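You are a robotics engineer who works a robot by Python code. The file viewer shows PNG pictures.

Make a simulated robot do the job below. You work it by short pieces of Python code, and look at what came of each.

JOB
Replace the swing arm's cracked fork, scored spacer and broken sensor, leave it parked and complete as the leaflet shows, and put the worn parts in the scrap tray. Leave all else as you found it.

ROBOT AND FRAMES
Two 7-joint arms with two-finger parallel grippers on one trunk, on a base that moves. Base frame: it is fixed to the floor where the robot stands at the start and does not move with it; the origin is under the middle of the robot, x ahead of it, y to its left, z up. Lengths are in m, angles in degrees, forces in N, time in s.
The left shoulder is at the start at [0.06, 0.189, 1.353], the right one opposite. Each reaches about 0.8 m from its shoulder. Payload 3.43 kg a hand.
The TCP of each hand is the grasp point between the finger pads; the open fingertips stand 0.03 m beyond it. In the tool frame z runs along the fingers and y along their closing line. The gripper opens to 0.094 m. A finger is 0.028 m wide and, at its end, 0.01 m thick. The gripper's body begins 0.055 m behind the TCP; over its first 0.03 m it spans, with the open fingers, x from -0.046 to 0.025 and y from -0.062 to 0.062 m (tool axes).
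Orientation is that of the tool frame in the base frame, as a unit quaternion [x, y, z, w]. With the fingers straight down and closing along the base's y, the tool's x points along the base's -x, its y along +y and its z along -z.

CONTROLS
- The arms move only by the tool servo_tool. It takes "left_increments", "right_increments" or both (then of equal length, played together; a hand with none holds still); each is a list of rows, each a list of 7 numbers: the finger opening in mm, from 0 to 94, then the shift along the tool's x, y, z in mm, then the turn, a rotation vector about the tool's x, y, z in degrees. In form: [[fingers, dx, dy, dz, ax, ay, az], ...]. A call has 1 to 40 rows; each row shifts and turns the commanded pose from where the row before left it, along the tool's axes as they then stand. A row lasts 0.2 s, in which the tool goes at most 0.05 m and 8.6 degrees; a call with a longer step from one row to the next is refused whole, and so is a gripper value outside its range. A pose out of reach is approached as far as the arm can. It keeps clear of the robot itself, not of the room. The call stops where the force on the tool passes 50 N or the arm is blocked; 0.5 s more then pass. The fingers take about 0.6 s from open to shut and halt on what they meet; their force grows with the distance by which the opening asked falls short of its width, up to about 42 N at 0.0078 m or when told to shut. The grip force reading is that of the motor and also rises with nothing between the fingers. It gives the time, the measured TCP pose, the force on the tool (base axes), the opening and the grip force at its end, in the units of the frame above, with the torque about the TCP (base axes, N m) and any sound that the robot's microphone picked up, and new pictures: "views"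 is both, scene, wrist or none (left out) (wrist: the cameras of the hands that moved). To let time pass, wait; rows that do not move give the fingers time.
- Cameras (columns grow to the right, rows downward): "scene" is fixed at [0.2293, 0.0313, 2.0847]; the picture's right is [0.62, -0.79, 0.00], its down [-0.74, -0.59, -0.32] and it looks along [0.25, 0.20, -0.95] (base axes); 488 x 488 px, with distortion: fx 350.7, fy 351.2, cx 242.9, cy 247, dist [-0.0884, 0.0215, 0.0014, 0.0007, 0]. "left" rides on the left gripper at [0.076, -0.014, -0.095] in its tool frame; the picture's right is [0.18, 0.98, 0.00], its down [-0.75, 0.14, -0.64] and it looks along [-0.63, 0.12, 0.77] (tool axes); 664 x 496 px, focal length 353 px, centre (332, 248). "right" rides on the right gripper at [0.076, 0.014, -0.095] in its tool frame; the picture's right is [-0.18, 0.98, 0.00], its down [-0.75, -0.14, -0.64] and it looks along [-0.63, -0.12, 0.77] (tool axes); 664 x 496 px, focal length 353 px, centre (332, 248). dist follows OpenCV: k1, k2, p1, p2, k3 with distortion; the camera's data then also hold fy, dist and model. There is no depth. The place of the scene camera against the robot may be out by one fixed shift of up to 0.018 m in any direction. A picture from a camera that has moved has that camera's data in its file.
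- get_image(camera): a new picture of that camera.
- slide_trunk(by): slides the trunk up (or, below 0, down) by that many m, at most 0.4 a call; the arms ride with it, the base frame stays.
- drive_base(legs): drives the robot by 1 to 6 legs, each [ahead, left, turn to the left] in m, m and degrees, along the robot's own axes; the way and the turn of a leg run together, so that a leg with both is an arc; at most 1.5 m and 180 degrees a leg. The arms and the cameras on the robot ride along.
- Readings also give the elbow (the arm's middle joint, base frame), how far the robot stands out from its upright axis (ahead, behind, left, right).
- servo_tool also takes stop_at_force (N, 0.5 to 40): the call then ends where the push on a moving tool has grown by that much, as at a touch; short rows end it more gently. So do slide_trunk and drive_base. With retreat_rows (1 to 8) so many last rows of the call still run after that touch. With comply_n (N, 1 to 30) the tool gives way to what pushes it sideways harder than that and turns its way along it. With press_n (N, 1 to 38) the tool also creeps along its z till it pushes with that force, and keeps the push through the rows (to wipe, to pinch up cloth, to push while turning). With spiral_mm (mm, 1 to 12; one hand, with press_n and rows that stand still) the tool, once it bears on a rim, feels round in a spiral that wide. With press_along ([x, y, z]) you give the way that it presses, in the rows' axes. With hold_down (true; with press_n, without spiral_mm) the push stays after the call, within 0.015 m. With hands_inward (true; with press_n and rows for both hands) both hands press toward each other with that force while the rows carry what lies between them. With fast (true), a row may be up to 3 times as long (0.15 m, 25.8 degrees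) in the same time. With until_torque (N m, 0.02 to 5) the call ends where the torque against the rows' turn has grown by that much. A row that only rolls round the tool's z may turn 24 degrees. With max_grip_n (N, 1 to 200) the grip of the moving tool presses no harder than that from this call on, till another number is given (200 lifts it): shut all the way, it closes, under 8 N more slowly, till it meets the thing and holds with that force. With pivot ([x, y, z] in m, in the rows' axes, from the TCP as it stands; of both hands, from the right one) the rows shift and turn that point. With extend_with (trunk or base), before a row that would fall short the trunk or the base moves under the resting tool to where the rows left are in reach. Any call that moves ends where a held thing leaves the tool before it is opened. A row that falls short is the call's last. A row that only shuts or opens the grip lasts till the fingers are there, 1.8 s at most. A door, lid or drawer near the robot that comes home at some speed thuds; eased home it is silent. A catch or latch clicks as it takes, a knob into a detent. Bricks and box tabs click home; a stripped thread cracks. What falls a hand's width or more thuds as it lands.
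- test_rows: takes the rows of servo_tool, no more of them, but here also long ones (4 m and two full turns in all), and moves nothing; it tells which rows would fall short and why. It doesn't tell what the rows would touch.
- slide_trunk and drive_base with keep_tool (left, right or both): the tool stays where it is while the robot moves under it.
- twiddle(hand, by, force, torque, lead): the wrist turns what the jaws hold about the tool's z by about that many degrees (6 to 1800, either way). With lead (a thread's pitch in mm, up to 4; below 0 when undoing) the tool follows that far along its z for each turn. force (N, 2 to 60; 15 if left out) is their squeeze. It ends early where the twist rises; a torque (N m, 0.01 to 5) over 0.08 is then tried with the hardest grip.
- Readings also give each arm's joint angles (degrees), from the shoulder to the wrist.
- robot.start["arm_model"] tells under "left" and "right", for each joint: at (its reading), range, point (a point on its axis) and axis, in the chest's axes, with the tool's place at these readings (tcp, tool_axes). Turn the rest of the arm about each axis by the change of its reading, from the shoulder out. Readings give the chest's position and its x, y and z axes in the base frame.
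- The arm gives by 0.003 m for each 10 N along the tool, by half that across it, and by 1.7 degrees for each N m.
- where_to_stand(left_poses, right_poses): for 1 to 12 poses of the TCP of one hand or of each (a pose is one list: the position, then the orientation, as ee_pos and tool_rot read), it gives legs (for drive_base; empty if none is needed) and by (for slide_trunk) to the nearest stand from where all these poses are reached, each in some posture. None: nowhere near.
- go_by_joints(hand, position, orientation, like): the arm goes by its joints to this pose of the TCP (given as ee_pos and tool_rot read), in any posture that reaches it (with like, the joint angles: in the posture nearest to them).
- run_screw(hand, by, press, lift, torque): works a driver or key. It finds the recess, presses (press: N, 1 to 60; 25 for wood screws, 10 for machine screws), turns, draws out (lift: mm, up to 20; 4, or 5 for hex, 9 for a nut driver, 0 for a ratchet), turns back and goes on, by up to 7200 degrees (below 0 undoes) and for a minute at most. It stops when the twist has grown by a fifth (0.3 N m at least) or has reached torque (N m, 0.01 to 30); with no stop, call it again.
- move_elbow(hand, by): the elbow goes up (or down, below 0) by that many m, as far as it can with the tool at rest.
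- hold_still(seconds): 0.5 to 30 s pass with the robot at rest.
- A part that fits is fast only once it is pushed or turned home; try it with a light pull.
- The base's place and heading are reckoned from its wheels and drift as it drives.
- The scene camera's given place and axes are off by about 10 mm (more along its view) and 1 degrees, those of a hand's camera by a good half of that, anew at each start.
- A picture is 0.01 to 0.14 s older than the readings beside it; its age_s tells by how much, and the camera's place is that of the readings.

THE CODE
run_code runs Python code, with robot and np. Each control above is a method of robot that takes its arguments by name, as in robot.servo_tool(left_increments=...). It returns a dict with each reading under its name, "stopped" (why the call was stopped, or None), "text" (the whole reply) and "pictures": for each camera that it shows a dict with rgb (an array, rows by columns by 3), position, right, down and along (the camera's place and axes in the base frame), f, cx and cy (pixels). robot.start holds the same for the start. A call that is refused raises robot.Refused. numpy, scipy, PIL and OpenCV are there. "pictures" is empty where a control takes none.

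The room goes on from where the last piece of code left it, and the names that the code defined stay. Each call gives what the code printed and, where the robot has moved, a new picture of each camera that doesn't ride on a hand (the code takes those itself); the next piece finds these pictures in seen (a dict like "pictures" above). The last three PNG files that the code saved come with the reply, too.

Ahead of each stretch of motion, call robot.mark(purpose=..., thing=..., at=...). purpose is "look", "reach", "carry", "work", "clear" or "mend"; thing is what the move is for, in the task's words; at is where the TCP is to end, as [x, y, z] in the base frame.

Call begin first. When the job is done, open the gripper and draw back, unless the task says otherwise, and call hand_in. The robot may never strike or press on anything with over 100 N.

Request:
begin()

```text
The code runs in /workdir/runs/start0.
time: 0.0
left_ee_pos: [0.3447, 0.2299, 1.1613]
left_tool_rot: [-0.001, 1.0, 0.0, -0.001]
left_force: [0.1, -0.4, 0.0]
left_wrist_torque: [0.01, -0.01, 0.02]
left_grip_width: 0.0942
left_grip_force: 0.1
left_joint angles: [8.0, 12.2, 27.0, 120.7, 0.0, 20.0, -8.0]
left_elbow: [0.2191, 0.2101, 1.6089]
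right_ee_pos: [0.3353, -0.1037, 1.1243]
right_tool_rot: [-0.001, 1.0, 0.0, -0.001]
right_force: [-0.1, 0.4, -0.2]
right_wrist_torque: [0.01, -0.01, -0.01]
right_grip_width: 0.0939
right_grip_force: 0.0
right_joint angles: [-17.4, 19.6, 27.3, 120.4, 0.0, 12.7, 17.4]
right_elbow: [0.2424, -0.1305, 1.5868]
trunk travel left (down, up): [-0.925, 0.065]
robot x, y, heading: [0.0002, 0.0019, 0.1]
stands out: [0.391, 0.23, 0.291, 0.27]
chest position: [0.0004, 0.001, 1.3521]
chest axes: [[1.0, 0.0, -0.0013], [0.0, 1.0, -0.0004], [0.0013, 0.0004, 1.0]]
at 0 s; pictures: scene
```

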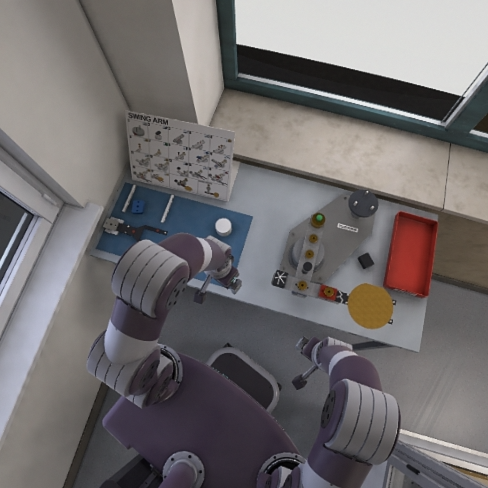

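```python
from PIL import Image
import os, json
print(os.getcwd())
print(robot.start.keys())
print(robot.start['text'] if 'text' in robot.start else '')
for c in ['scene','left','right']:
    r=robot.get_image(camera=c)
    p=r['pictures'][c]
    print(c,{k:(v if k!='rgb' else v.shape) for k,v in p.items()})
    im=Image.fromarray(p['rgb'])
    if c=='scene':
        im=im.crop((80,90,460,370)).resize((1520,1120),Image.LANCZOS)
    else: im=im.resize((1328,992),Image.LANCZOS)
    im.save(f'{c}.png')
print(robot.start['arm_model'])
```

```text
/workdir/runs/start0
dict_keys(['stopped', 'text', 'time', 'left_ee_pos', 'left_tool_rot', 'left_force', 'left_wrist_torque', 'left_grip_width', 'left_grip_force', 'left_joint angles', 'left_elbow', 'right_ee_pos', 'right_tool_rot', 'right_force', 'right_wrist_torque', 'right_grip_width', 'right_grip_force', 'right_joint angles', 'right_elbow', 'trunk travel left (down, up)', 'robot x, y, heading', 'stands out', 'chest position', 'chest axes', 'pictures', 'arm_model'])
time: 0.0
left_ee_pos: [0.3447, 0.2299, 1.1613]
left_tool_rot: [-0.001, 1.0, 0.0, -0.001]
left_force: [0.1, -0.4, 0.0]
left_wrist_torque: [0.01, -0.01, 0.02]
left_grip_width: 0.0942
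left_grip_force: 0.1
left_joint angles: [8.0, 12.2, 27.0, 120.7, 0.0, 20.0, -8.0]
left_elbow: [0.2191, 0.2101, 1.6089]
right_ee_pos: [0.3353, -0.1037, 1.1243]
right_tool_rot: [-0.001, 1.0, 0.0, -0.001]
right_force: [-0.1, 0.4, -0.2]
right_wrist_torque: [0.01, -0.01, -0.01]
right_grip_width: 0.0939
right_grip_force: 0.0
right_joint angles: [-17.4, 19.6, 27.3, 120.4, 0.0, 12.7, 17.4]
right_elbow: [0.2424, -0.1305, 1.5868]
trunk travel left (down, up): [-0.925, 0.065]
robot x, y, heading: [0.0002, 0.0019, 0.1]
stands out: [0.391, 0.23, 0.291, 0.27]
chest position: [0.0004, 0.001, 1.3521]
chest axes: [[1.0, 0.0, -0.0013], [0.0, 1.0, -0.0004], [0.0013, 0.0004, 1.0]]
scene {'position': array([0.2293, 0.0313, 2.0847]), 'right': array([ 0.6183, -0.786 ,  0.    ]), 'down': array([-0.7448, -0.5859, -0.3192]), 'along': array([ 0.2509,  0.1974, -0.9477]), 'f': 350.7, 'cx': 242.9, 'cy': 247.0, 'fy': 351.2, 'dist': array([-0.0884,  0.0215,  0.0014,  0.0007,  0.    ]), 'model': 'radial', 'age_s': 0.07, 'rgb': (488, 488, 3)}
left {'position': array([0.2681, 0.2157, 1.2553]), 'right': array([-0.1834,  0.983 , -0.0026]), 'down': array([0.754 , 0.1424, 0.6412]), 'along': array([ 0.6307,  0.1155, -0.7674]), 'f': 353.3, 'cx': 332.0, 'cy': 248.0, 'age_s': 0.033, 'rgb': (496, 664, 3)}
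right {'position': array([ 0.2576, -0.0887,  1.218 ]), 'right': array([ 1.826e-01,  9.832e-01, -4.000e-04]), 'down': array([ 0.754 , -0.1398,  0.6419]), 'along': array([ 0.6311, -0.1175, -0.7668]), 'f': 353.3, 'cx': 332.0, 'cy': 248.0, 'age_s': 0.053, 'rgb': (496, 664, 3)}
{'left': {'at': [8.02, 12.23, 26.97, 120.74, -0.01, 20.04, -8.01], 'range': [[-129.0, 129.0], [-18.0, 155.0], [-26.0, 95.0], [2.0, 147.0], [-164.0, 164.0], [-115.0, 55.0], [-172.0, 172.0]], 'point': [[0.0584, 0.1883, -0.0994], [0.0583, 0.1883, 0.0006], [0.0914, 0.1929, 0.1558], [0.2173, 0.2106, 0.257], [0.279, 0.2193, 0.1877], [0.3417, 0.2282, 0.015], [0.3418, 0.2282, -0.055]], 'axis': [[-0.0013, -0.0004, 1.0], [-0.1394, 0.9902, 0.0002], [-0.1394, 0.9902, 0.0002], [-0.1394, 0.9902, 0.0002], [-0.3408, -0.0482, 0.9389], [-0.1393, 0.9902, 0.0003], [-0.0015, -0.0005, 1.0]], 'slides': [False, False, False, False, False, False, False], 'tcp': [0.342, 0.2283, -0.19], 'tool_axes': [[-1.0, 0.0, -0.0015], [0.0, 1.0, 0.0005], [0.0015, 0.0005, -1.0]]}, 'right': {'at': [-17.36, 19.56, 27.32, 120.4, -0.03, 12.71, 17.38], 'range': [[-129.0, 129.0], [-18.0, 155.0], [-26.0, 95.0], [2.0, 147.0], [-164.0, 164.0], [-115.0, 55.0], [-172.0, 172.0]], 'point': [[0.0584, -0.1893, -0.0996], [0.0583, -0.1894, 0.0004], [0.1089, -0.1736, 0.1501], [0.242, -0.132, 0.2334], [0.2926, -0.1161, 0.1567], [0.3315, -0.104, -0.0226], [0.3316, -0.104, -0.0926]], 'axis': [[0.0013, 0.0004, -1.0], [-0.2984, 0.9544, 0.0], [-0.2984, 0.9544, 0.0], [-0.2984, 0.9544, 0.0], [0.2114, 0.0661, -0.9752], [-0.2988, 0.9543, -0.0001], [0.0015, 0.0004, -1.0]], 'slides': [False, False, False, False, False, False, False], 'tcp': [0.3318, -0.1039, -0.2276], 'tool_axes': [[-1.0, -0.0001, -0.0015], [-0.0001, 1.0, 0.0004], [0.0015, 0.0004, -1.0]]}}
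at 0 s; pictures: scene.png, left.png, right.png
```

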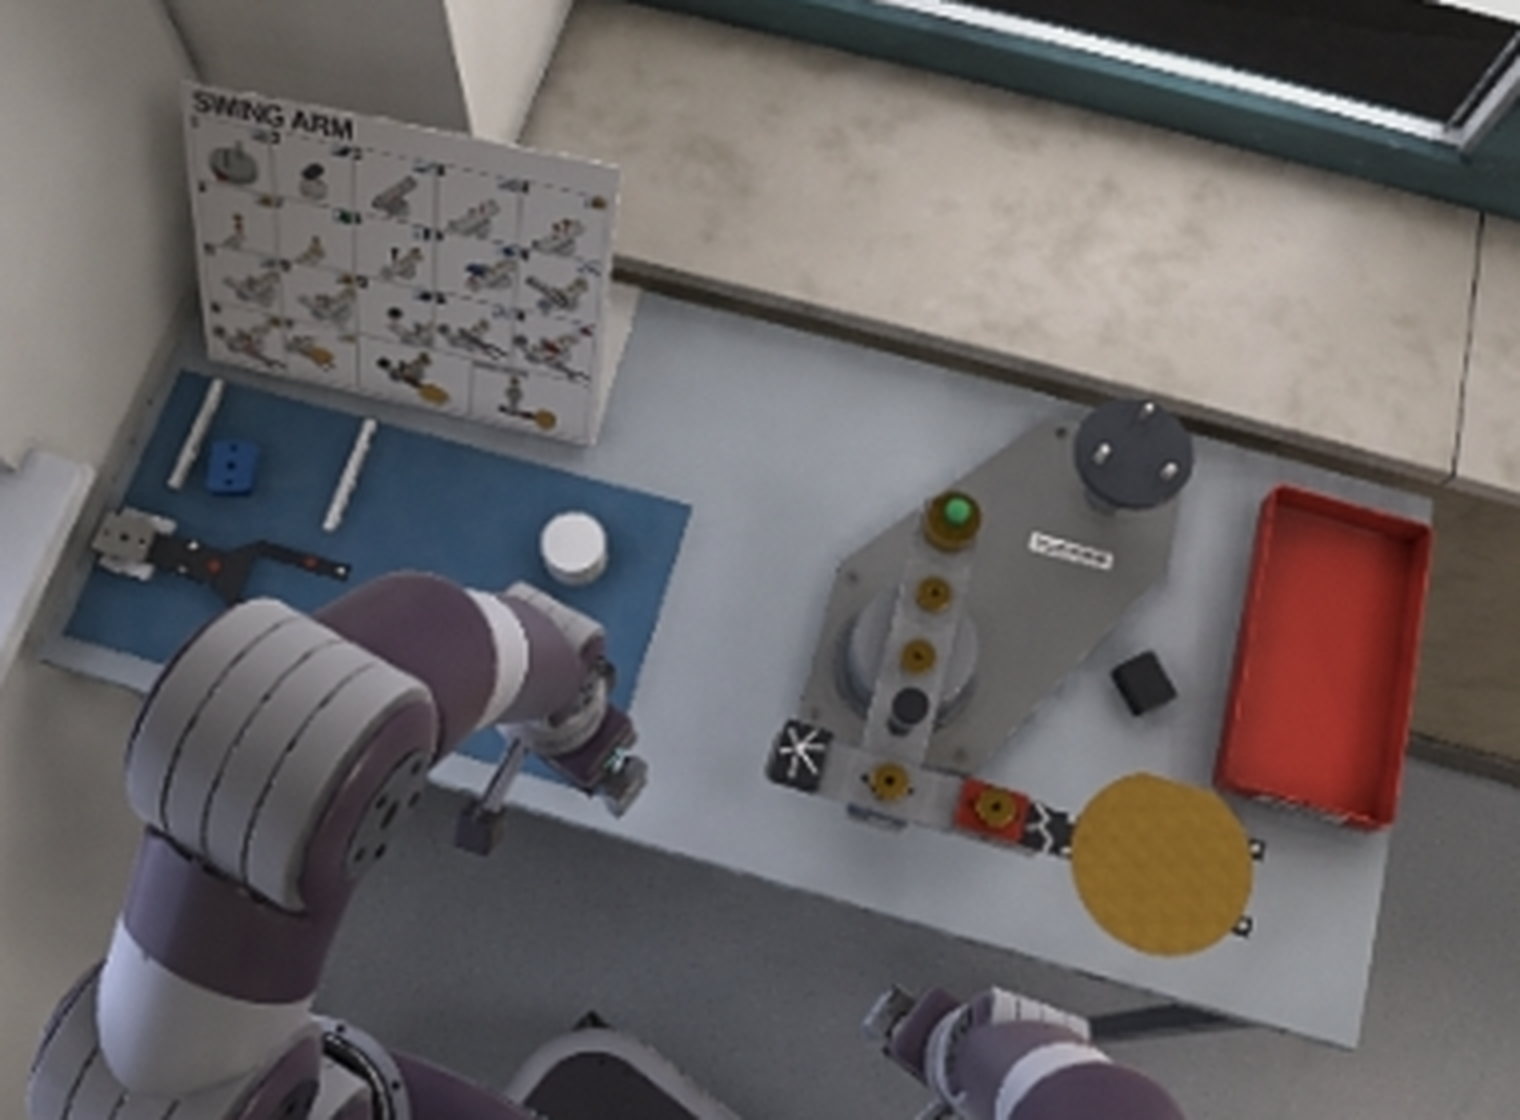

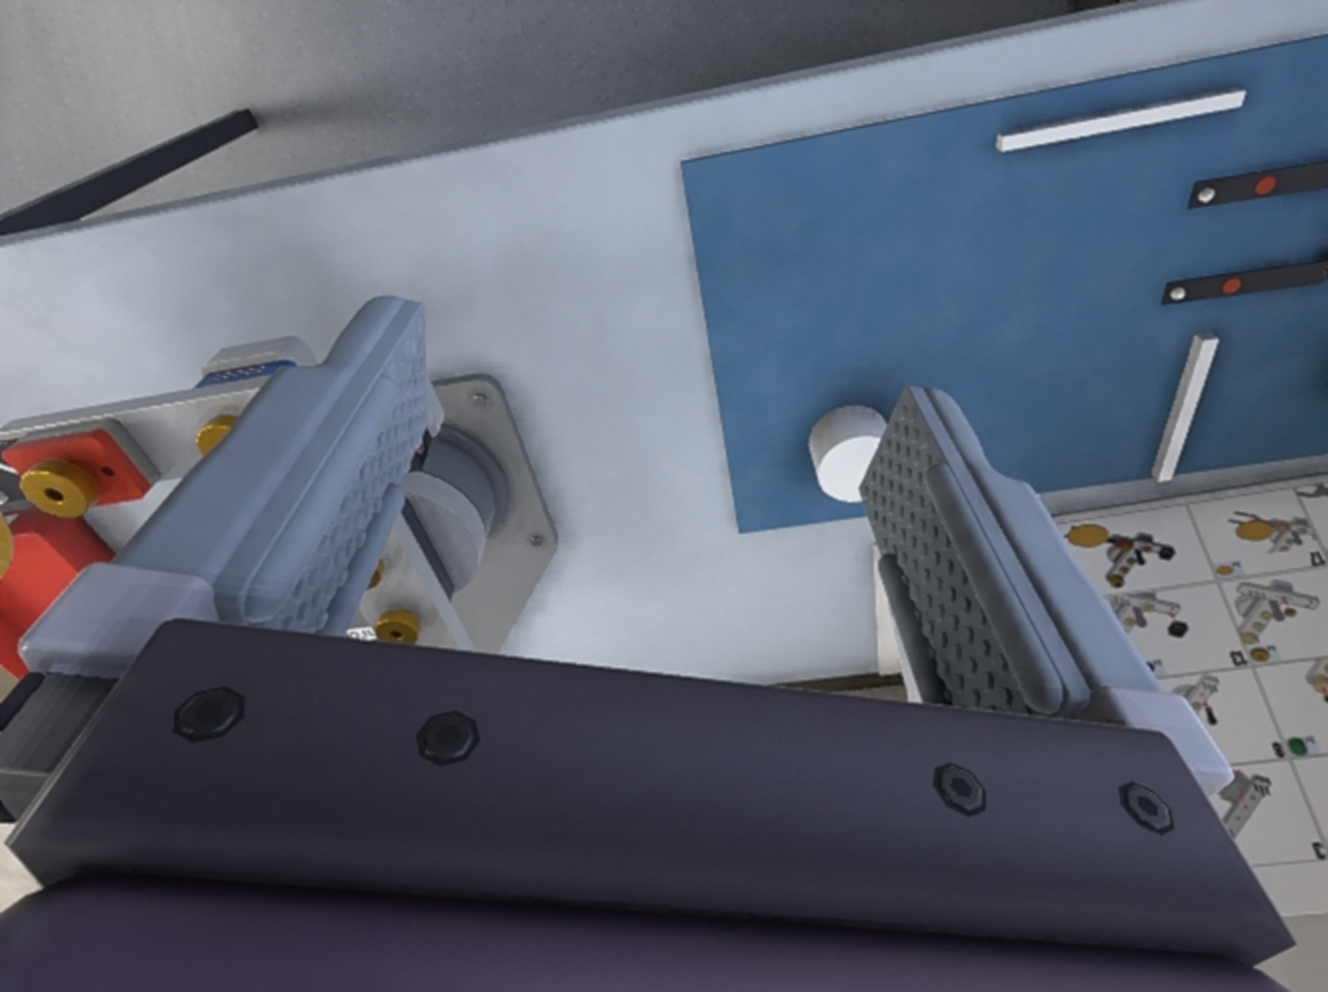

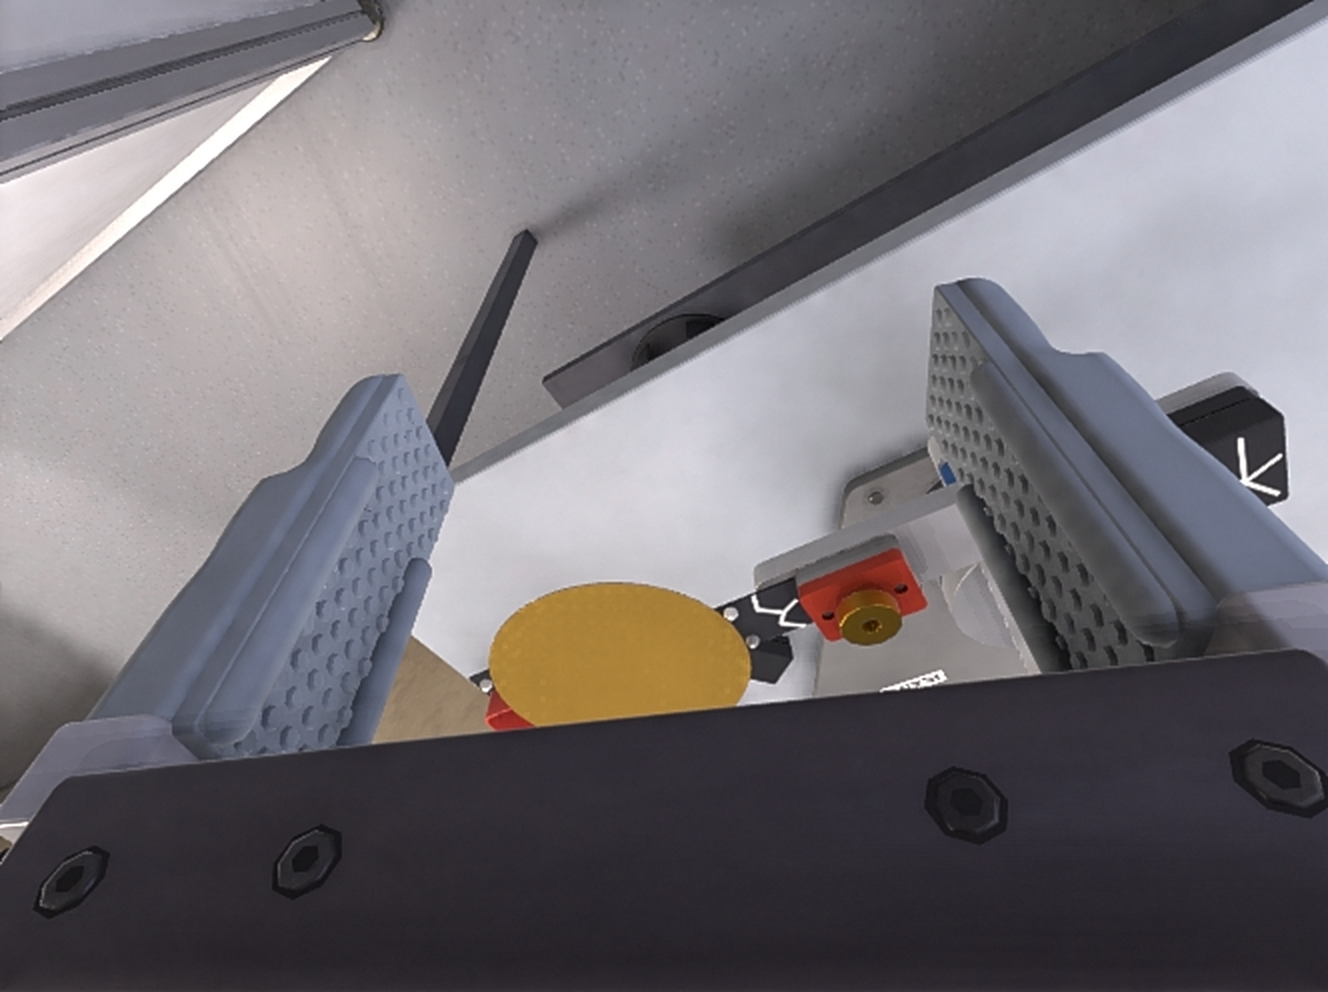

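```python
import cv2
from scipy.spatial.transform import Rotation as Rot
np.set_printoptions(precision=4,suppress=True,linewidth=150)
P={}
def snap(c,name=None):
    p=robot.get_image(camera=c)['pictures'][c]
    if name: P[name]=p
    return p
def ray(p,u,v):
    if 'dist' in p:
        K=np.array([[p['f'],0,p['cx']],[0,p.get('fy',p['f']),p['cy']],[0,0,1]])
        x,y=cv2.undistortPoints(np.array([[[u,v]]],float),K,np.array(p['dist']))[0,0]
    else:
        x=(u-p['cx'])/p['f'];y=(v-p['cy'])/p['f']
    d=x*p['right']+y*p['down']+p['along']
    return np.array(p['position']),d/np.linalg.norm(d)
def onz(p,u,v,z):
    o,d=ray(p,u,v);return o+d*(z-o[2])/d[2]
def proj(p,X):
    X=np.atleast_2d(X)-p['position']
    c=np.stack([X@p['right'],X@p['down'],X@p['along']],1)
    K=np.array([[p['f'],0,p['cx']],[0,p.get('fy',p['f']),p['cy']],[0,0,1]])
    uv,_=cv2.projectPoints(c,np.zeros(3),np.zeros(3),K,np.array(p.get('dist',np.zeros(5)),float))
    return uv[:,0,:].squeeze()
def tri(*obs):
    A=np.zeros((3,3));b=np.zeros(3);rs=[]
    for p,u,v in obs:
        o,d=ray(p,u,v);M=np.eye(3)-np.outer(d,d);A+=M;b+=M@o;rs.append((o,d))
    X=np.linalg.solve(A,b)
    e=[np.linalg.norm(np.cross(X-o,d)) for o,d in rs]
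    return X,np.array(e)
def show(p,fn,box=None,s=2,grid=0,rot=0,marks=None):
    im=Image.fromarray(p['rgb'])
    if box is None: box=(0,0,im.width,im.height)
    im=im.crop(box).resize((int((box[2]-box[0])*s),int((box[3]-box[1])*s)),Image.LANCZOS)
    a=np.array(im)
    if grid:
        for x in range((box[0]//grid+1)*grid,box[2],grid):
            X=int((x-box[0]+.5)*s);cv2.line(a,(X,0),(X,8),(255,255,0),1);cv2.putText(a,str(x),(X-12,20),0,.4,(255,255,0),1)
        for y in range((box[1]//grid+1)*grid,box[3],grid):
            Y=int((y-box[1]+.5)*s);cv2.line(a,(0,Y),(8,Y),(255,255,0),1);cv2.putText(a,str(y),(10,Y+4),0,.4,(255,255,0),1)
    if marks is not None:
        for m in np.atleast_2d(proj(p,np.array(marks))):
            X=int((m[0]-box[0]+.5)*s);Y=int((m[1]-box[1]+.5)*s)
            cv2.drawMarker(a,(X,Y),(255,0,255),cv2.MARKER_CROSS,9,1)
    im=Image.fromarray(a)
    if rot: im=im.rotate(rot,expand=True)
    im.save(fn)
S0=snap('scene','S0');L0=snap('left','L0');R0=snap('right','R0')
def sc(x,y): return (S0,80+x/4-.5,90+y/4-.5)
def h2(p,x,y): return (p,x/2-.5,y/2-.5)
print('mat corner',tri(sc(691,506),h2(L0,738,531)))
print('white top',tri(sc(574,543),h2(L0,853,467)))
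print('nut red',tri(sc(996,806),h2(L0,53,493),h2(R0,873,626)))
print('wafer',tri(sc(1162,863),h2(R0,620,660)))
print('screw',tri(sc(812,712),h2(L0,480,399),h2(R0,876,497)))
print('screw',tri(sc(851,577),h2(L0,537,540)))
print('sensor',tri(sc(800,750),h2(R0,1243,478)))
print('fork pin',tri(sc(341,572),h2(L0,1177,293)))
```

```text
mat corner (array([0.7133, 0.3662, 0.7488]), array([0.0033, 0.0033]))
white top (array([0.5933, 0.4271, 0.7875]), array([0.0069, 0.0069]))
nut red (array([ 0.5618, -0.0439,  0.9802]), array([0.0125, 0.0122, 0.0093]))
wafer (array([ 0.6396, -0.19  ,  0.9201]), array([0.001, 0.001]))
screw (array([0.6424, 0.0898, 0.7302]), array([0.0517, 0.0306, 0.0809]))
screw (array([0.7432, 0.1819, 0.7694]), array([0.0024, 0.0024]))
sensor (array([0.5035, 0.1148, 0.978 ]), array([0.0149, 0.0149]))
fork pin (array([0.412 , 0.5788, 0.8093]), array([0.0138, 0.0138]))
at 0 s; pictures: none, as the robot has not moved
```

```python
z=0.755
for n,xy in dict(tFL=(42,660),tFR=(1354,1048),tBR=(1432,497),matBR=(691,506),matBL=(181,371),matFL=(63,634),leafL=(208,357),leafR=(594,443),white=(574,560),blue=(232,467),black=(1143,683),tray=(1325,660),fork=(130,541)).items():
    print(n,onz(*sc(*xy),z))
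def topdown(p,z,x0,x1,y0,y1,res=0.001):
    xs=np.arange(x1,x0,-res);ys=np.arange(y1,y0,-res)
    X,Y=np.meshgrid(xs,ys,indexing='ij')
    uv=proj(p,np.stack([X.ravel(),Y.ravel(),np.full(X.size,z)],1)).astype(np.float32)
    a=cv2.remap(p['rgb'],uv[:,0].reshape(X.shape),uv[:,1].reshape(X.shape),cv2.INTER_CUBIC)
    st=0.1 if x1-x0>0.35 else 0.02
    for x in np.arange(np.ceil(x0/st)*st,x1,st):
        r=int((x1-x)/res);cv2.line(a,(0,r),(10,r),(255,255,0),1);cv2.putText(a,f'{x:.2f}',(12,r+4),0,.4,(255,255,0),1)
    for y in np.arange(np.ceil(y0/st)*st,y1,st):
        c=int((y1-y)/res);cv2.line(a,(c,0),(c,10),(255,255,0),1);cv2.putText(a,f'{y:.2f}',(c-14,22),0,.4,(255,255,0),1)
    return a
Image.fromarray(topdown(S0,z,0.1,1.3,-0.5,1.0)).save('top.png')
show(S0,'leaf.png',(120,105,245,210),10)
show(S0,'arm.png',(260,180,445,340),8,grid=10)
```

```text
tFL [0.1744 0.7746 0.755 ]
tFR [ 0.6627 -0.4582  0.755 ]
tBR [ 1.2101 -0.249   0.755 ]
matBR [0.7112 0.3613 0.755 ]
matBL [0.4974 0.8934 0.755 ]
matFL [0.2073 0.7775 0.755 ]
leafL [0.5278 0.8819 0.755 ]
leafR [0.7052 0.4853 0.755 ]
white [0.5902 0.4184 0.755 ]
blue [0.4493 0.7687 0.755 ]
black [ 0.8396 -0.1097  0.755 ]
tray [ 0.9767 -0.2453  0.755 ]
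fork [0.3224 0.7951 0.755 ]
at 0 s; pictures: top.png, leaf.png, arm.png
```

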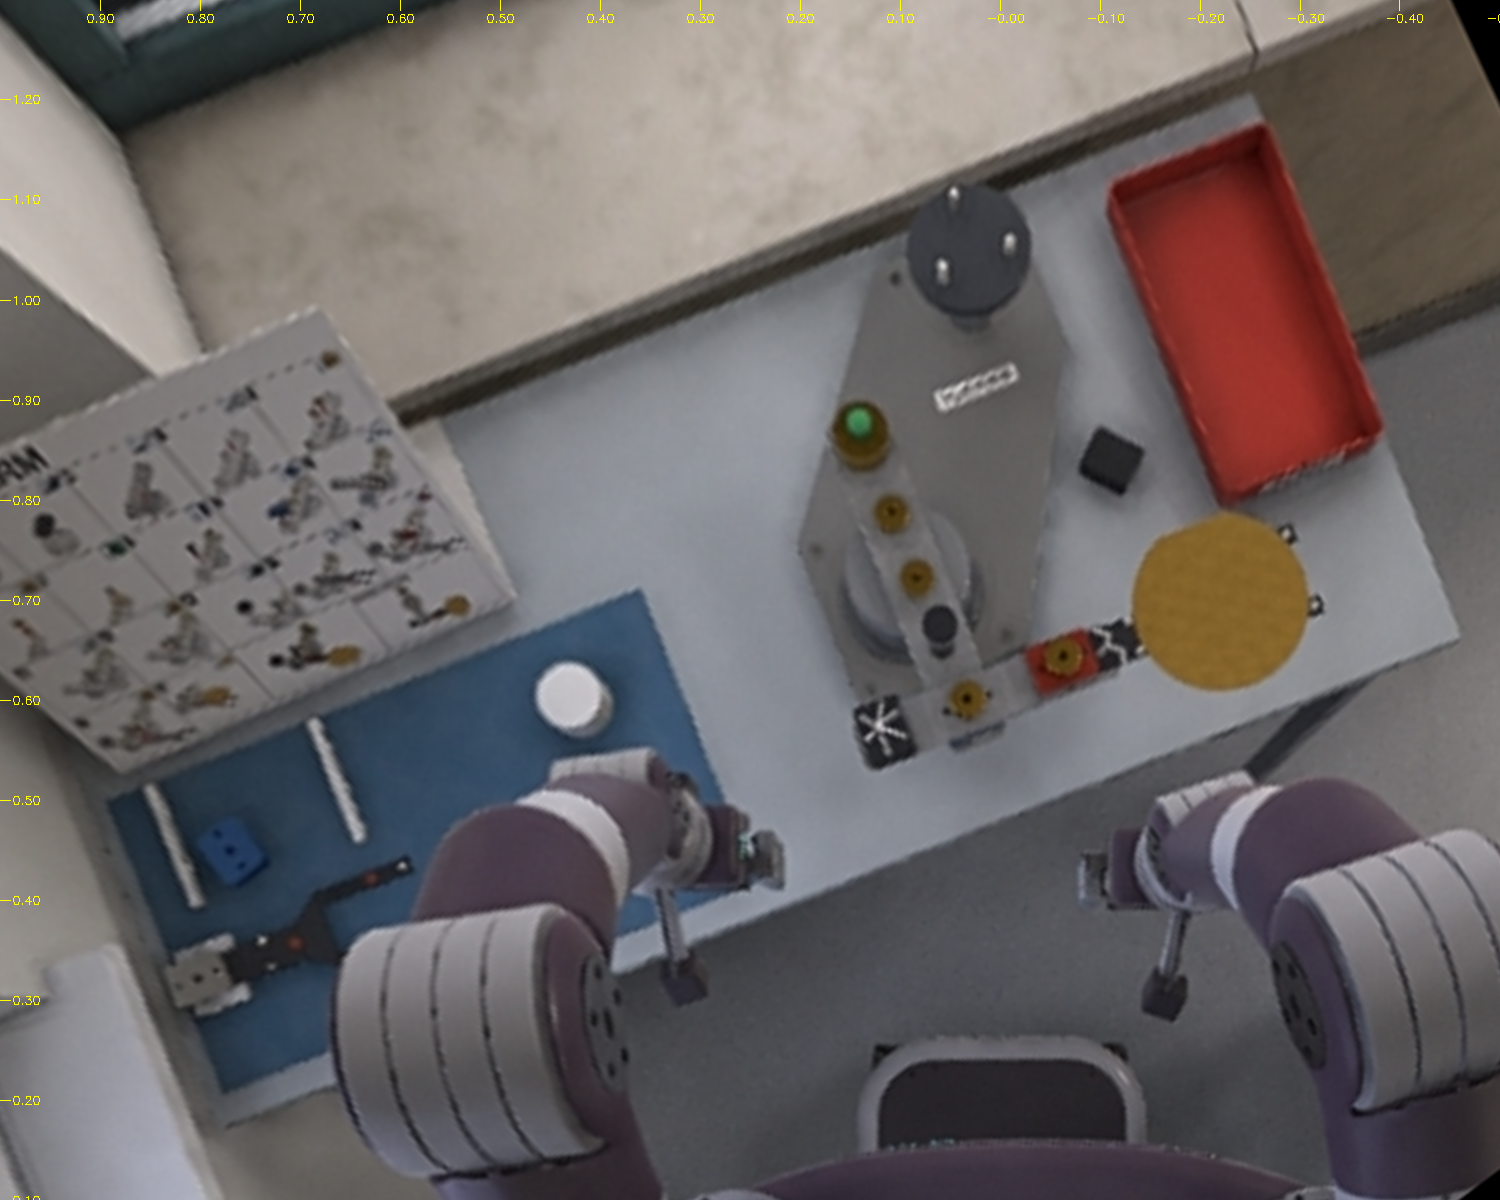

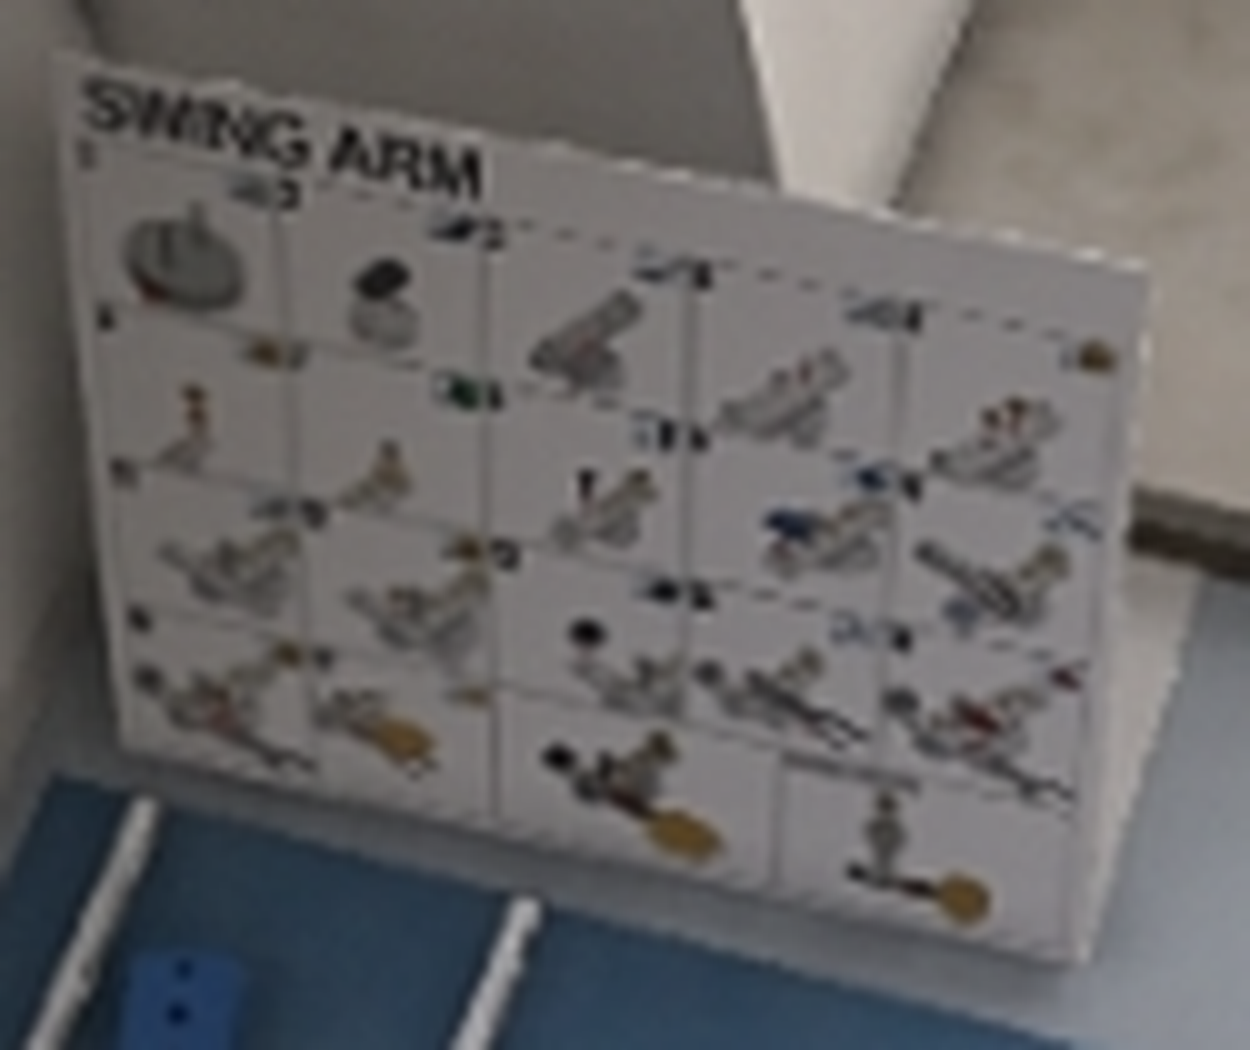

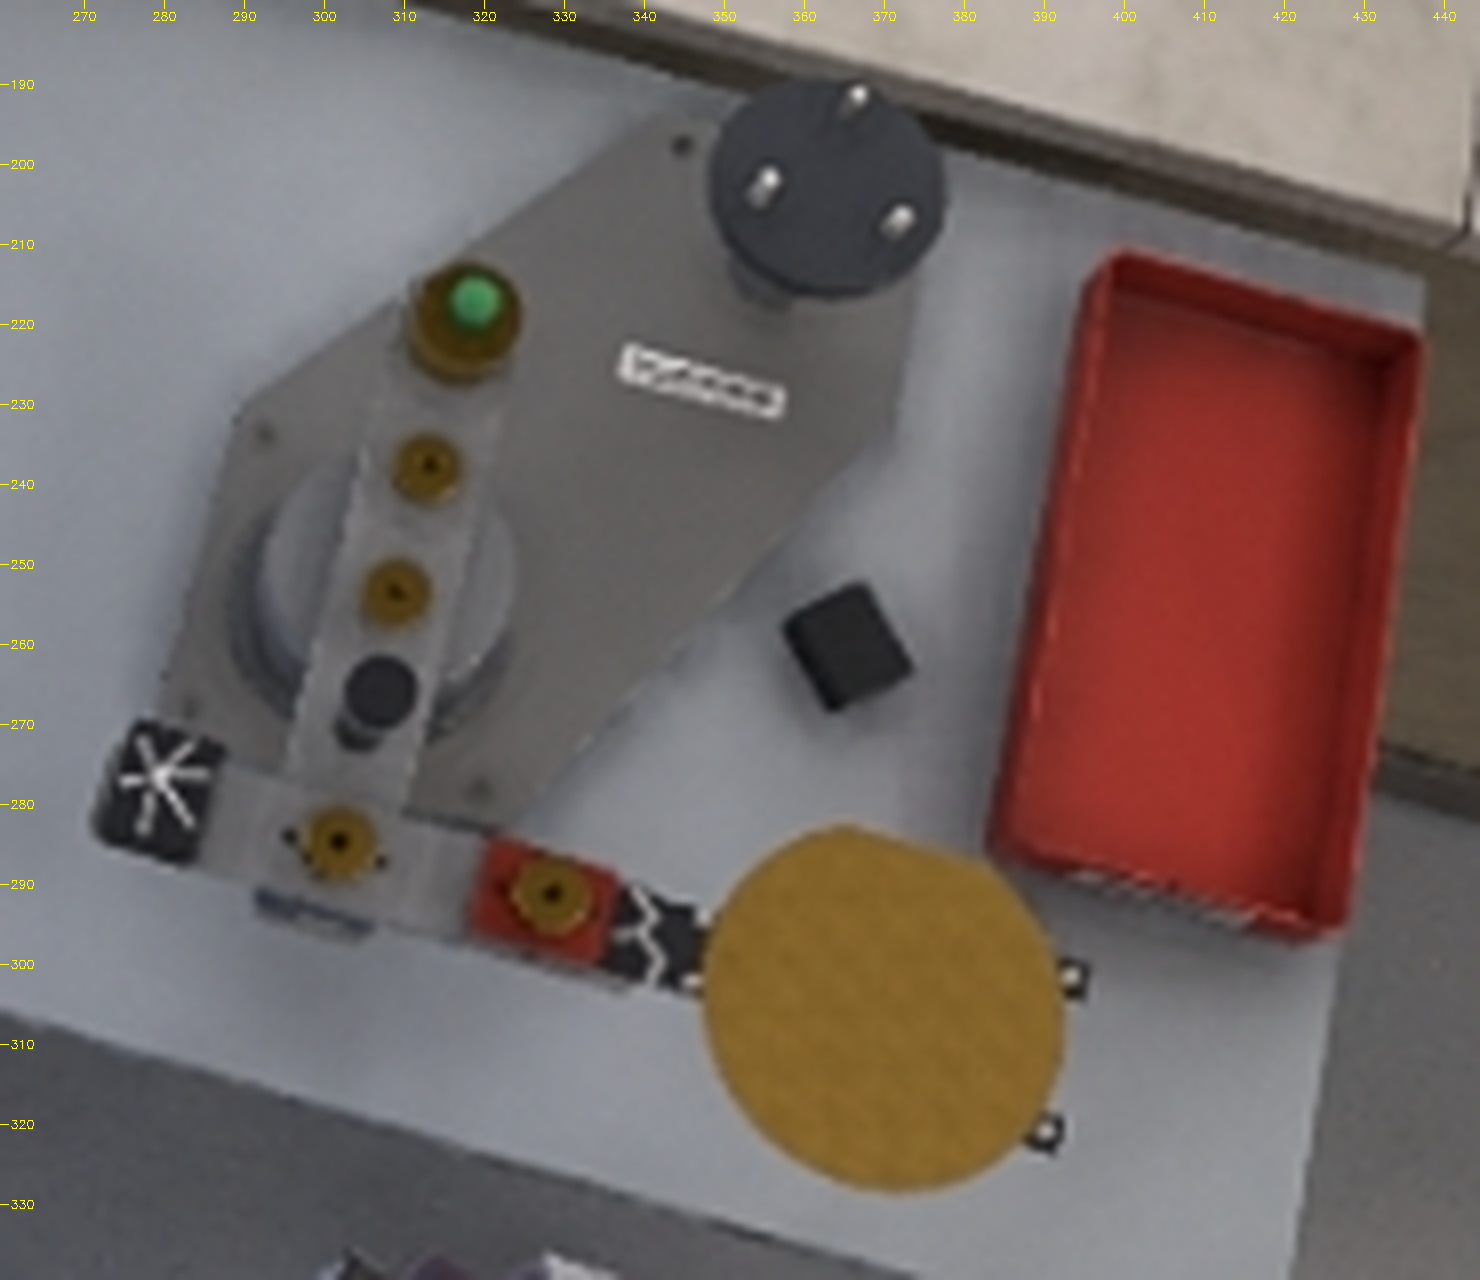

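```python
TH=np.radians(21.8)
U=np.array([np.cos(TH),np.sin(TH),0]);V=np.array([-np.sin(TH),np.cos(TH),0]);Z=np.array([0,0,1.])
def B(u,v,z): return u*U+v*V+z*Z
def toB(X): X=np.array(X);return np.array([X@U,X@V,X[2]])
for n,xy in dict(tFL=(42,660),tFR=(1354,1048),tBR=(1432,497),matBR=(691,506),matBL=(181,371),matFL=(63,634),leafL=(208,357),leafR=(594,443),white=(574,560),blue=(232,467),black=(1143,683),tray=(1325,660),fork=(130,541)).items():
    print(n,toB(onz(*sc(*xy),0.755)))
for xy,vv in (((620,166),toB(onz(*sc(594,443),.755))[1]),((183,84),toB(onz(*sc(208,357),.755))[1])):
    o,d=ray(*sc(*xy));t=(vv-o@V)/(d@V);print('top',toB(o+t*d))
ST=dict(robot.start)
def upd(r):
    for k,v in r.items():
        if k not in('pictures',): ST[k]=v
    return r
def pose(h): return np.array(ST[h+'_ee_pos']),Rot.from_quat(ST[h+'_tool_rot'])
def down(yaw,tilt=0,roll=0):
    # yaw: heading (deg, base frame) of -x tool; tilt: fingers swing toward that heading
    return Rot.from_euler('z',yaw,degrees=True)*Rot.from_euler('y',-tilt,degrees=True)*Rot.from_euler('x',roll,degrees=True)*Rot.from_quat([0,1,0,0])
def mkrows(p0,R0,wps,g0,step=0.04,ang=7.5):
    rows=[];p,R,g=np.array(p0),R0,g0
    for w in wps:
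        p1,R1,g1=np.array(w[0]),w[1],w[2]
        if R1 is None:R1=R
        if g1 is None:g1=g
        st=w[3] if len(w)>3 else step
        rv=(R.inv()*R1).as_rotvec()
        n=max(1,int(np.ceil(np.linalg.norm(p1-p)/st-1e-6)),int(np.ceil(np.degrees(np.linalg.norm(rv))/ang)))
        Rc=R
        for i in range(n):
            d=Rc.inv().apply((p1-p)/n)*1000
            gi=g+(g1-g)*(i+1)/n
            rows.append([float(gi),*map(float,d),*map(float,np.degrees(rv/n))])
            Rc=Rc*Rot.from_rotvec(rv/n)
        p,R,g=p1,R1,g1
    return rows
G={'left':94,'right':94}
CAMT={'left':np.array([0.076,-0.014,-0.095]),'right':np.array([0.076,0.014,-0.095])}
def test(h,wps):
    p,R=pose(h)
    r=robot.test_rows(**{h+'_increments':mkrows(p,R,wps,G[h],step=1,ang=90)})
    print(r['text'])
for vv in (0.31,0.42,0.53):
    R=down(21.8,40);cam=B(0.66,vv,1.02);tcp=cam-R.apply(CAMT['left']);print(tcp,toB(tcp))
    test('left',[(tcp,R,94)])
```

```text
tFL [0.4496 0.6545 0.755 ]
tFR [ 0.4452 -0.6715  0.755 ]
tBR [ 1.0311 -0.6806  0.755 ]
matBR [0.7945 0.0714 0.755 ]
matBL [0.7936 0.6448 0.755 ]
matFL [0.4812 0.6449 0.755 ]
leafL [0.8176 0.6228 0.755 ]
leafR [0.835  0.1887 0.755 ]
white [0.7034 0.1693 0.755 ]
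blue [0.7026 0.5469 0.755 ]
black [ 0.7388 -0.4137  0.755 ]
tray [ 0.8158 -0.5904  0.755 ]
fork [0.5946 0.6185 0.755 ]
top [0.9528 0.1887 1.0689]
top [0.9612 0.6228 1.0276]
[0.6032 0.5902 0.9961] [0.7793 0.324  0.9961]
every row is in reach
[0.5624 0.6924 0.9961] [0.7793 0.434  0.9961]
left hand would fall short: row 1 (row 1: the arm is stretched; short by 0.036 m and 3.0 degrees; the last pose is in reach with the trunk moved by -0.15 m; with extend_with the robot looks for a place from which the rows are in reach)
[0.5215 0.7945 0.9961] [0.7793 0.544  0.9961]
left hand would fall short: row 1 (row 1: the arm is stretched; short by 0.104 m and 8.0 degrees; no clear posture reaches the last pose from here; it does with the base 0.141 m ahead and 0.141 to the left; with extend_with the robot looks for a place from which the rows are in reach)
at 0 s; pictures: scene
```

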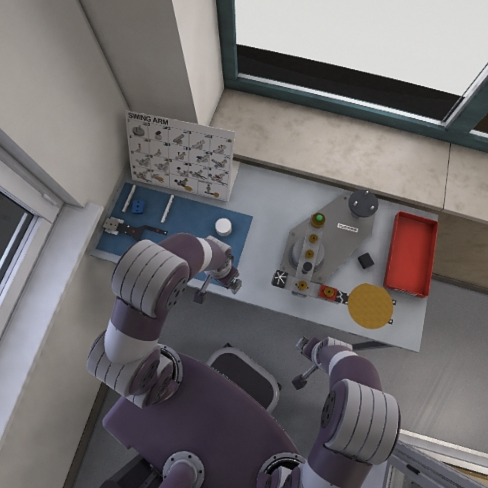

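```python
def go(h,wps,step=0.04,ang=7.5,views='none',quiet=False,**kw):
    p,R=pose(h)
    rows=mkrows(p,R,wps,G[h],step,ang)
    r=upd(robot.servo_tool(**{h+'_increments':rows},views=views,**kw))
    G[h]=rows[-1][0]
    if not quiet: rep(h,r)
    return r
def rep(h,r):
    p,R=pose(h)
    print(h,'stop:',r['stopped'],'| B',toB(p),'F',r.get(h+'_force'),'T',r.get(h+'_wrist_torque'),'w',r.get(h+'_grip_width'),'gf',r.get(h+'_grip_force'))
    keys=('time','left_','right_','trunk travel','robot x','stands out','chest ','at ')
    ex=[l for l in r['text'].split('\n') if not l.startswith(keys)]
    if ex: print('   ',ex)
R=down(27,42);cam=B(0.635,0.36,1.03);tcp=cam-R.apply(CAMT['left'])
test('left',[(tcp,R,94)])
robot.mark(purpose='look',thing='leaflet',at=list(tcp))
r=go('left',[(tcp,R,94)])
print(r['text'])
p=snap('left','L1');show(p,'a.png',s=2.4,rot=180)
```

```text
every row is in reach
left stop: None | B [0.7529 0.3819 1.0116] F [-0.6, 0.0, 0.2] T [-0.02, -0.02, 0.0] w 0.0942 gf 0.0
    ["left joints allow a turn about the tool's z of: [120.0, -260.0]"]
time: 3.9
left_ee_pos: [0.5572, 0.6342, 1.0116]
left_tool_rot: [-0.217, 0.908, 0.084, 0.349]
left_force: [-0.6, 0.0, 0.2]
left_wrist_torque: [-0.02, -0.02, 0.0]
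left_grip_width: 0.0942
left_grip_force: 0.0
left_joint angles: [45.7, 79.1, 27.3, 21.2, 47.1, 17.0, -60.1]
left_elbow: [0.2669, 0.4002, 1.3046]
right_ee_pos: [0.3351, -0.1032, 1.1242]
right_tool_rot: [-0.001, 1.0, -0.001, -0.001]
right_force: [-0.6, -0.1, -0.4]
right_wrist_torque: [-0.03, 0.01, 0.01]
right_grip_width: 0.0939
right_grip_force: 0.1
right_joint angles: [-17.2, 19.5, 27.4, 120.5, 0.0, 12.6, 17.2]
right_elbow: [0.244, -0.1329, 1.5852]
left joints allow a turn about the tool's z of: [120.0, -260.0]
trunk travel left (down, up): [-0.925, 0.065]
robot x, y, heading: [0.0002, 0.0019, 0.1]
stands out: [0.61, 0.23, 0.699, 0.269]
chest position: [0.0021, 0.0026, 1.3531]
chest axes: [[1.0, 0.0, -0.0016], [0.0, 1.0, -0.0014], [0.0016, 0.0014, 1.0]]
at 4 s; pictures: scene, a.png
```

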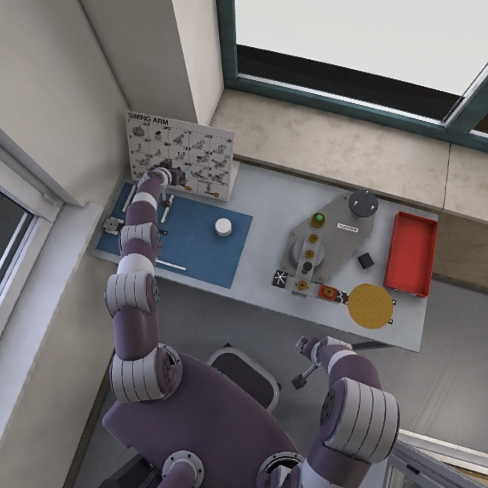

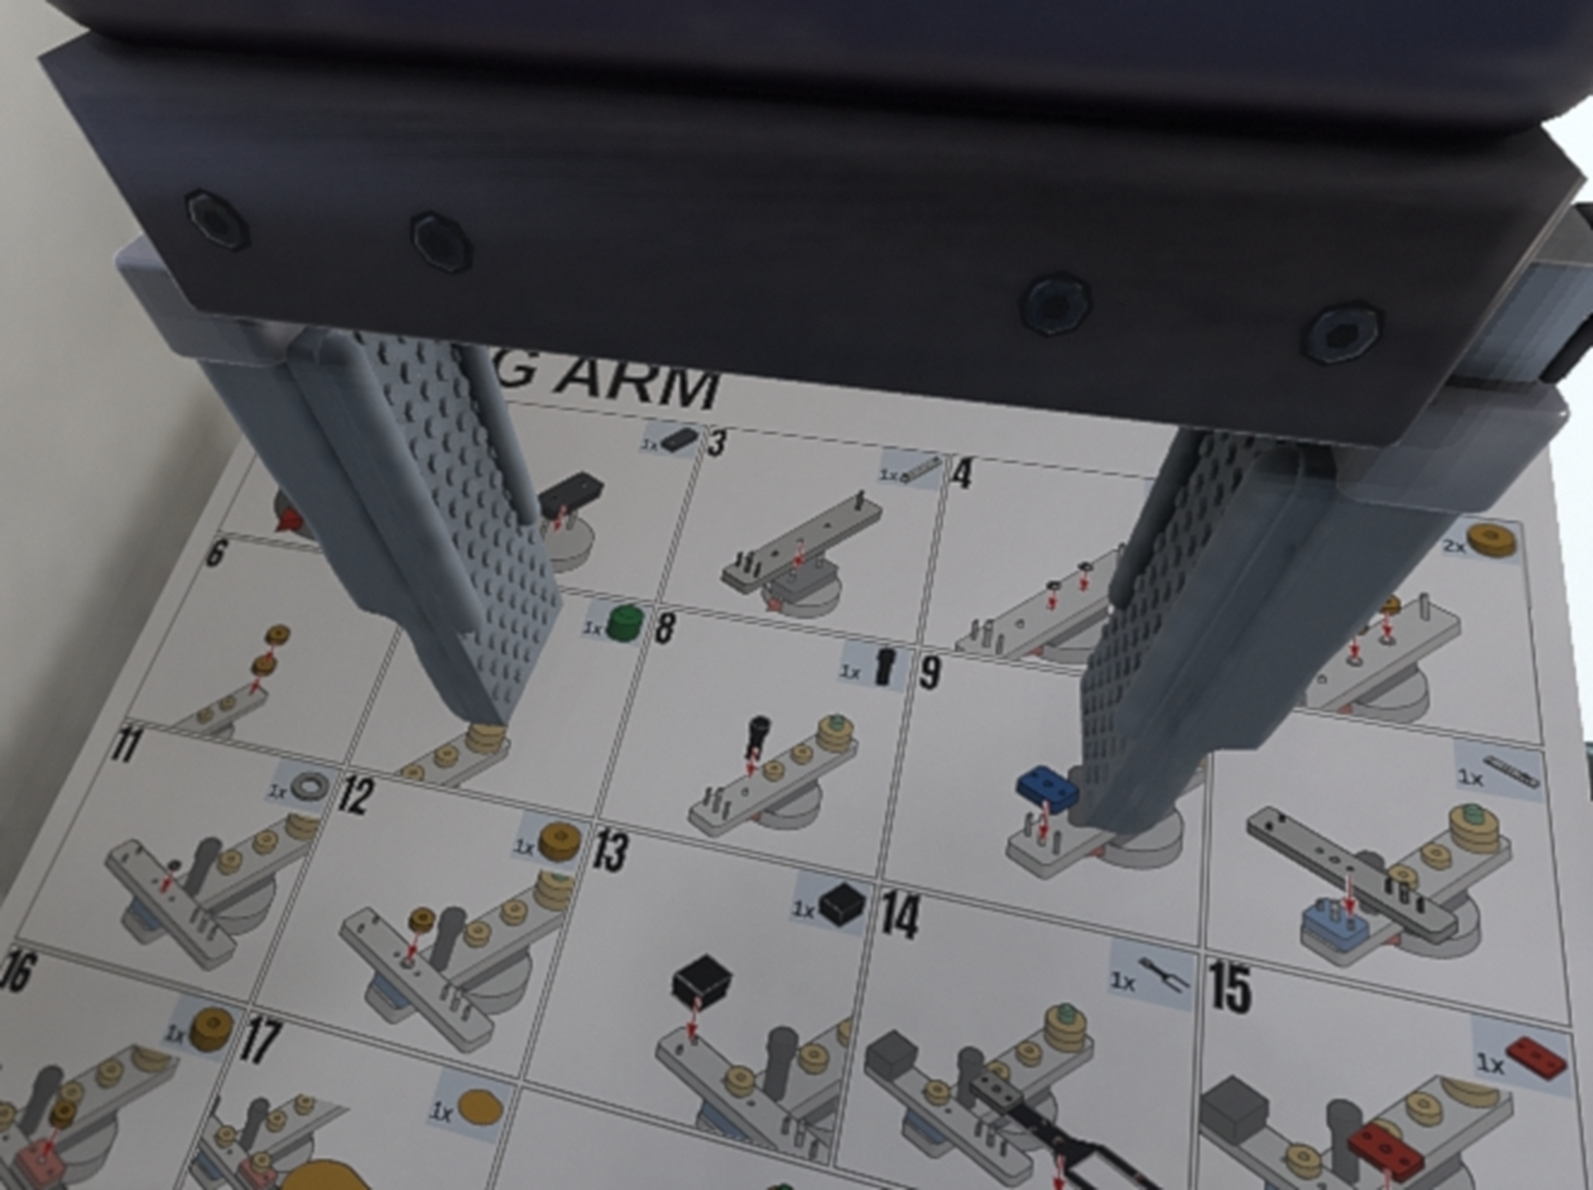

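```python
show(P['L1'],'a.png',(400,0,664,200),s=6,rot=180)
show(P['L1'],'b.png',(200,0,460,250),s=6,rot=180)
show(P['L1'],'c.png',(0,0,260,250),s=6,rot=180)
```

```text
at 4 s; pictures: a.png, b.png, c.png
```

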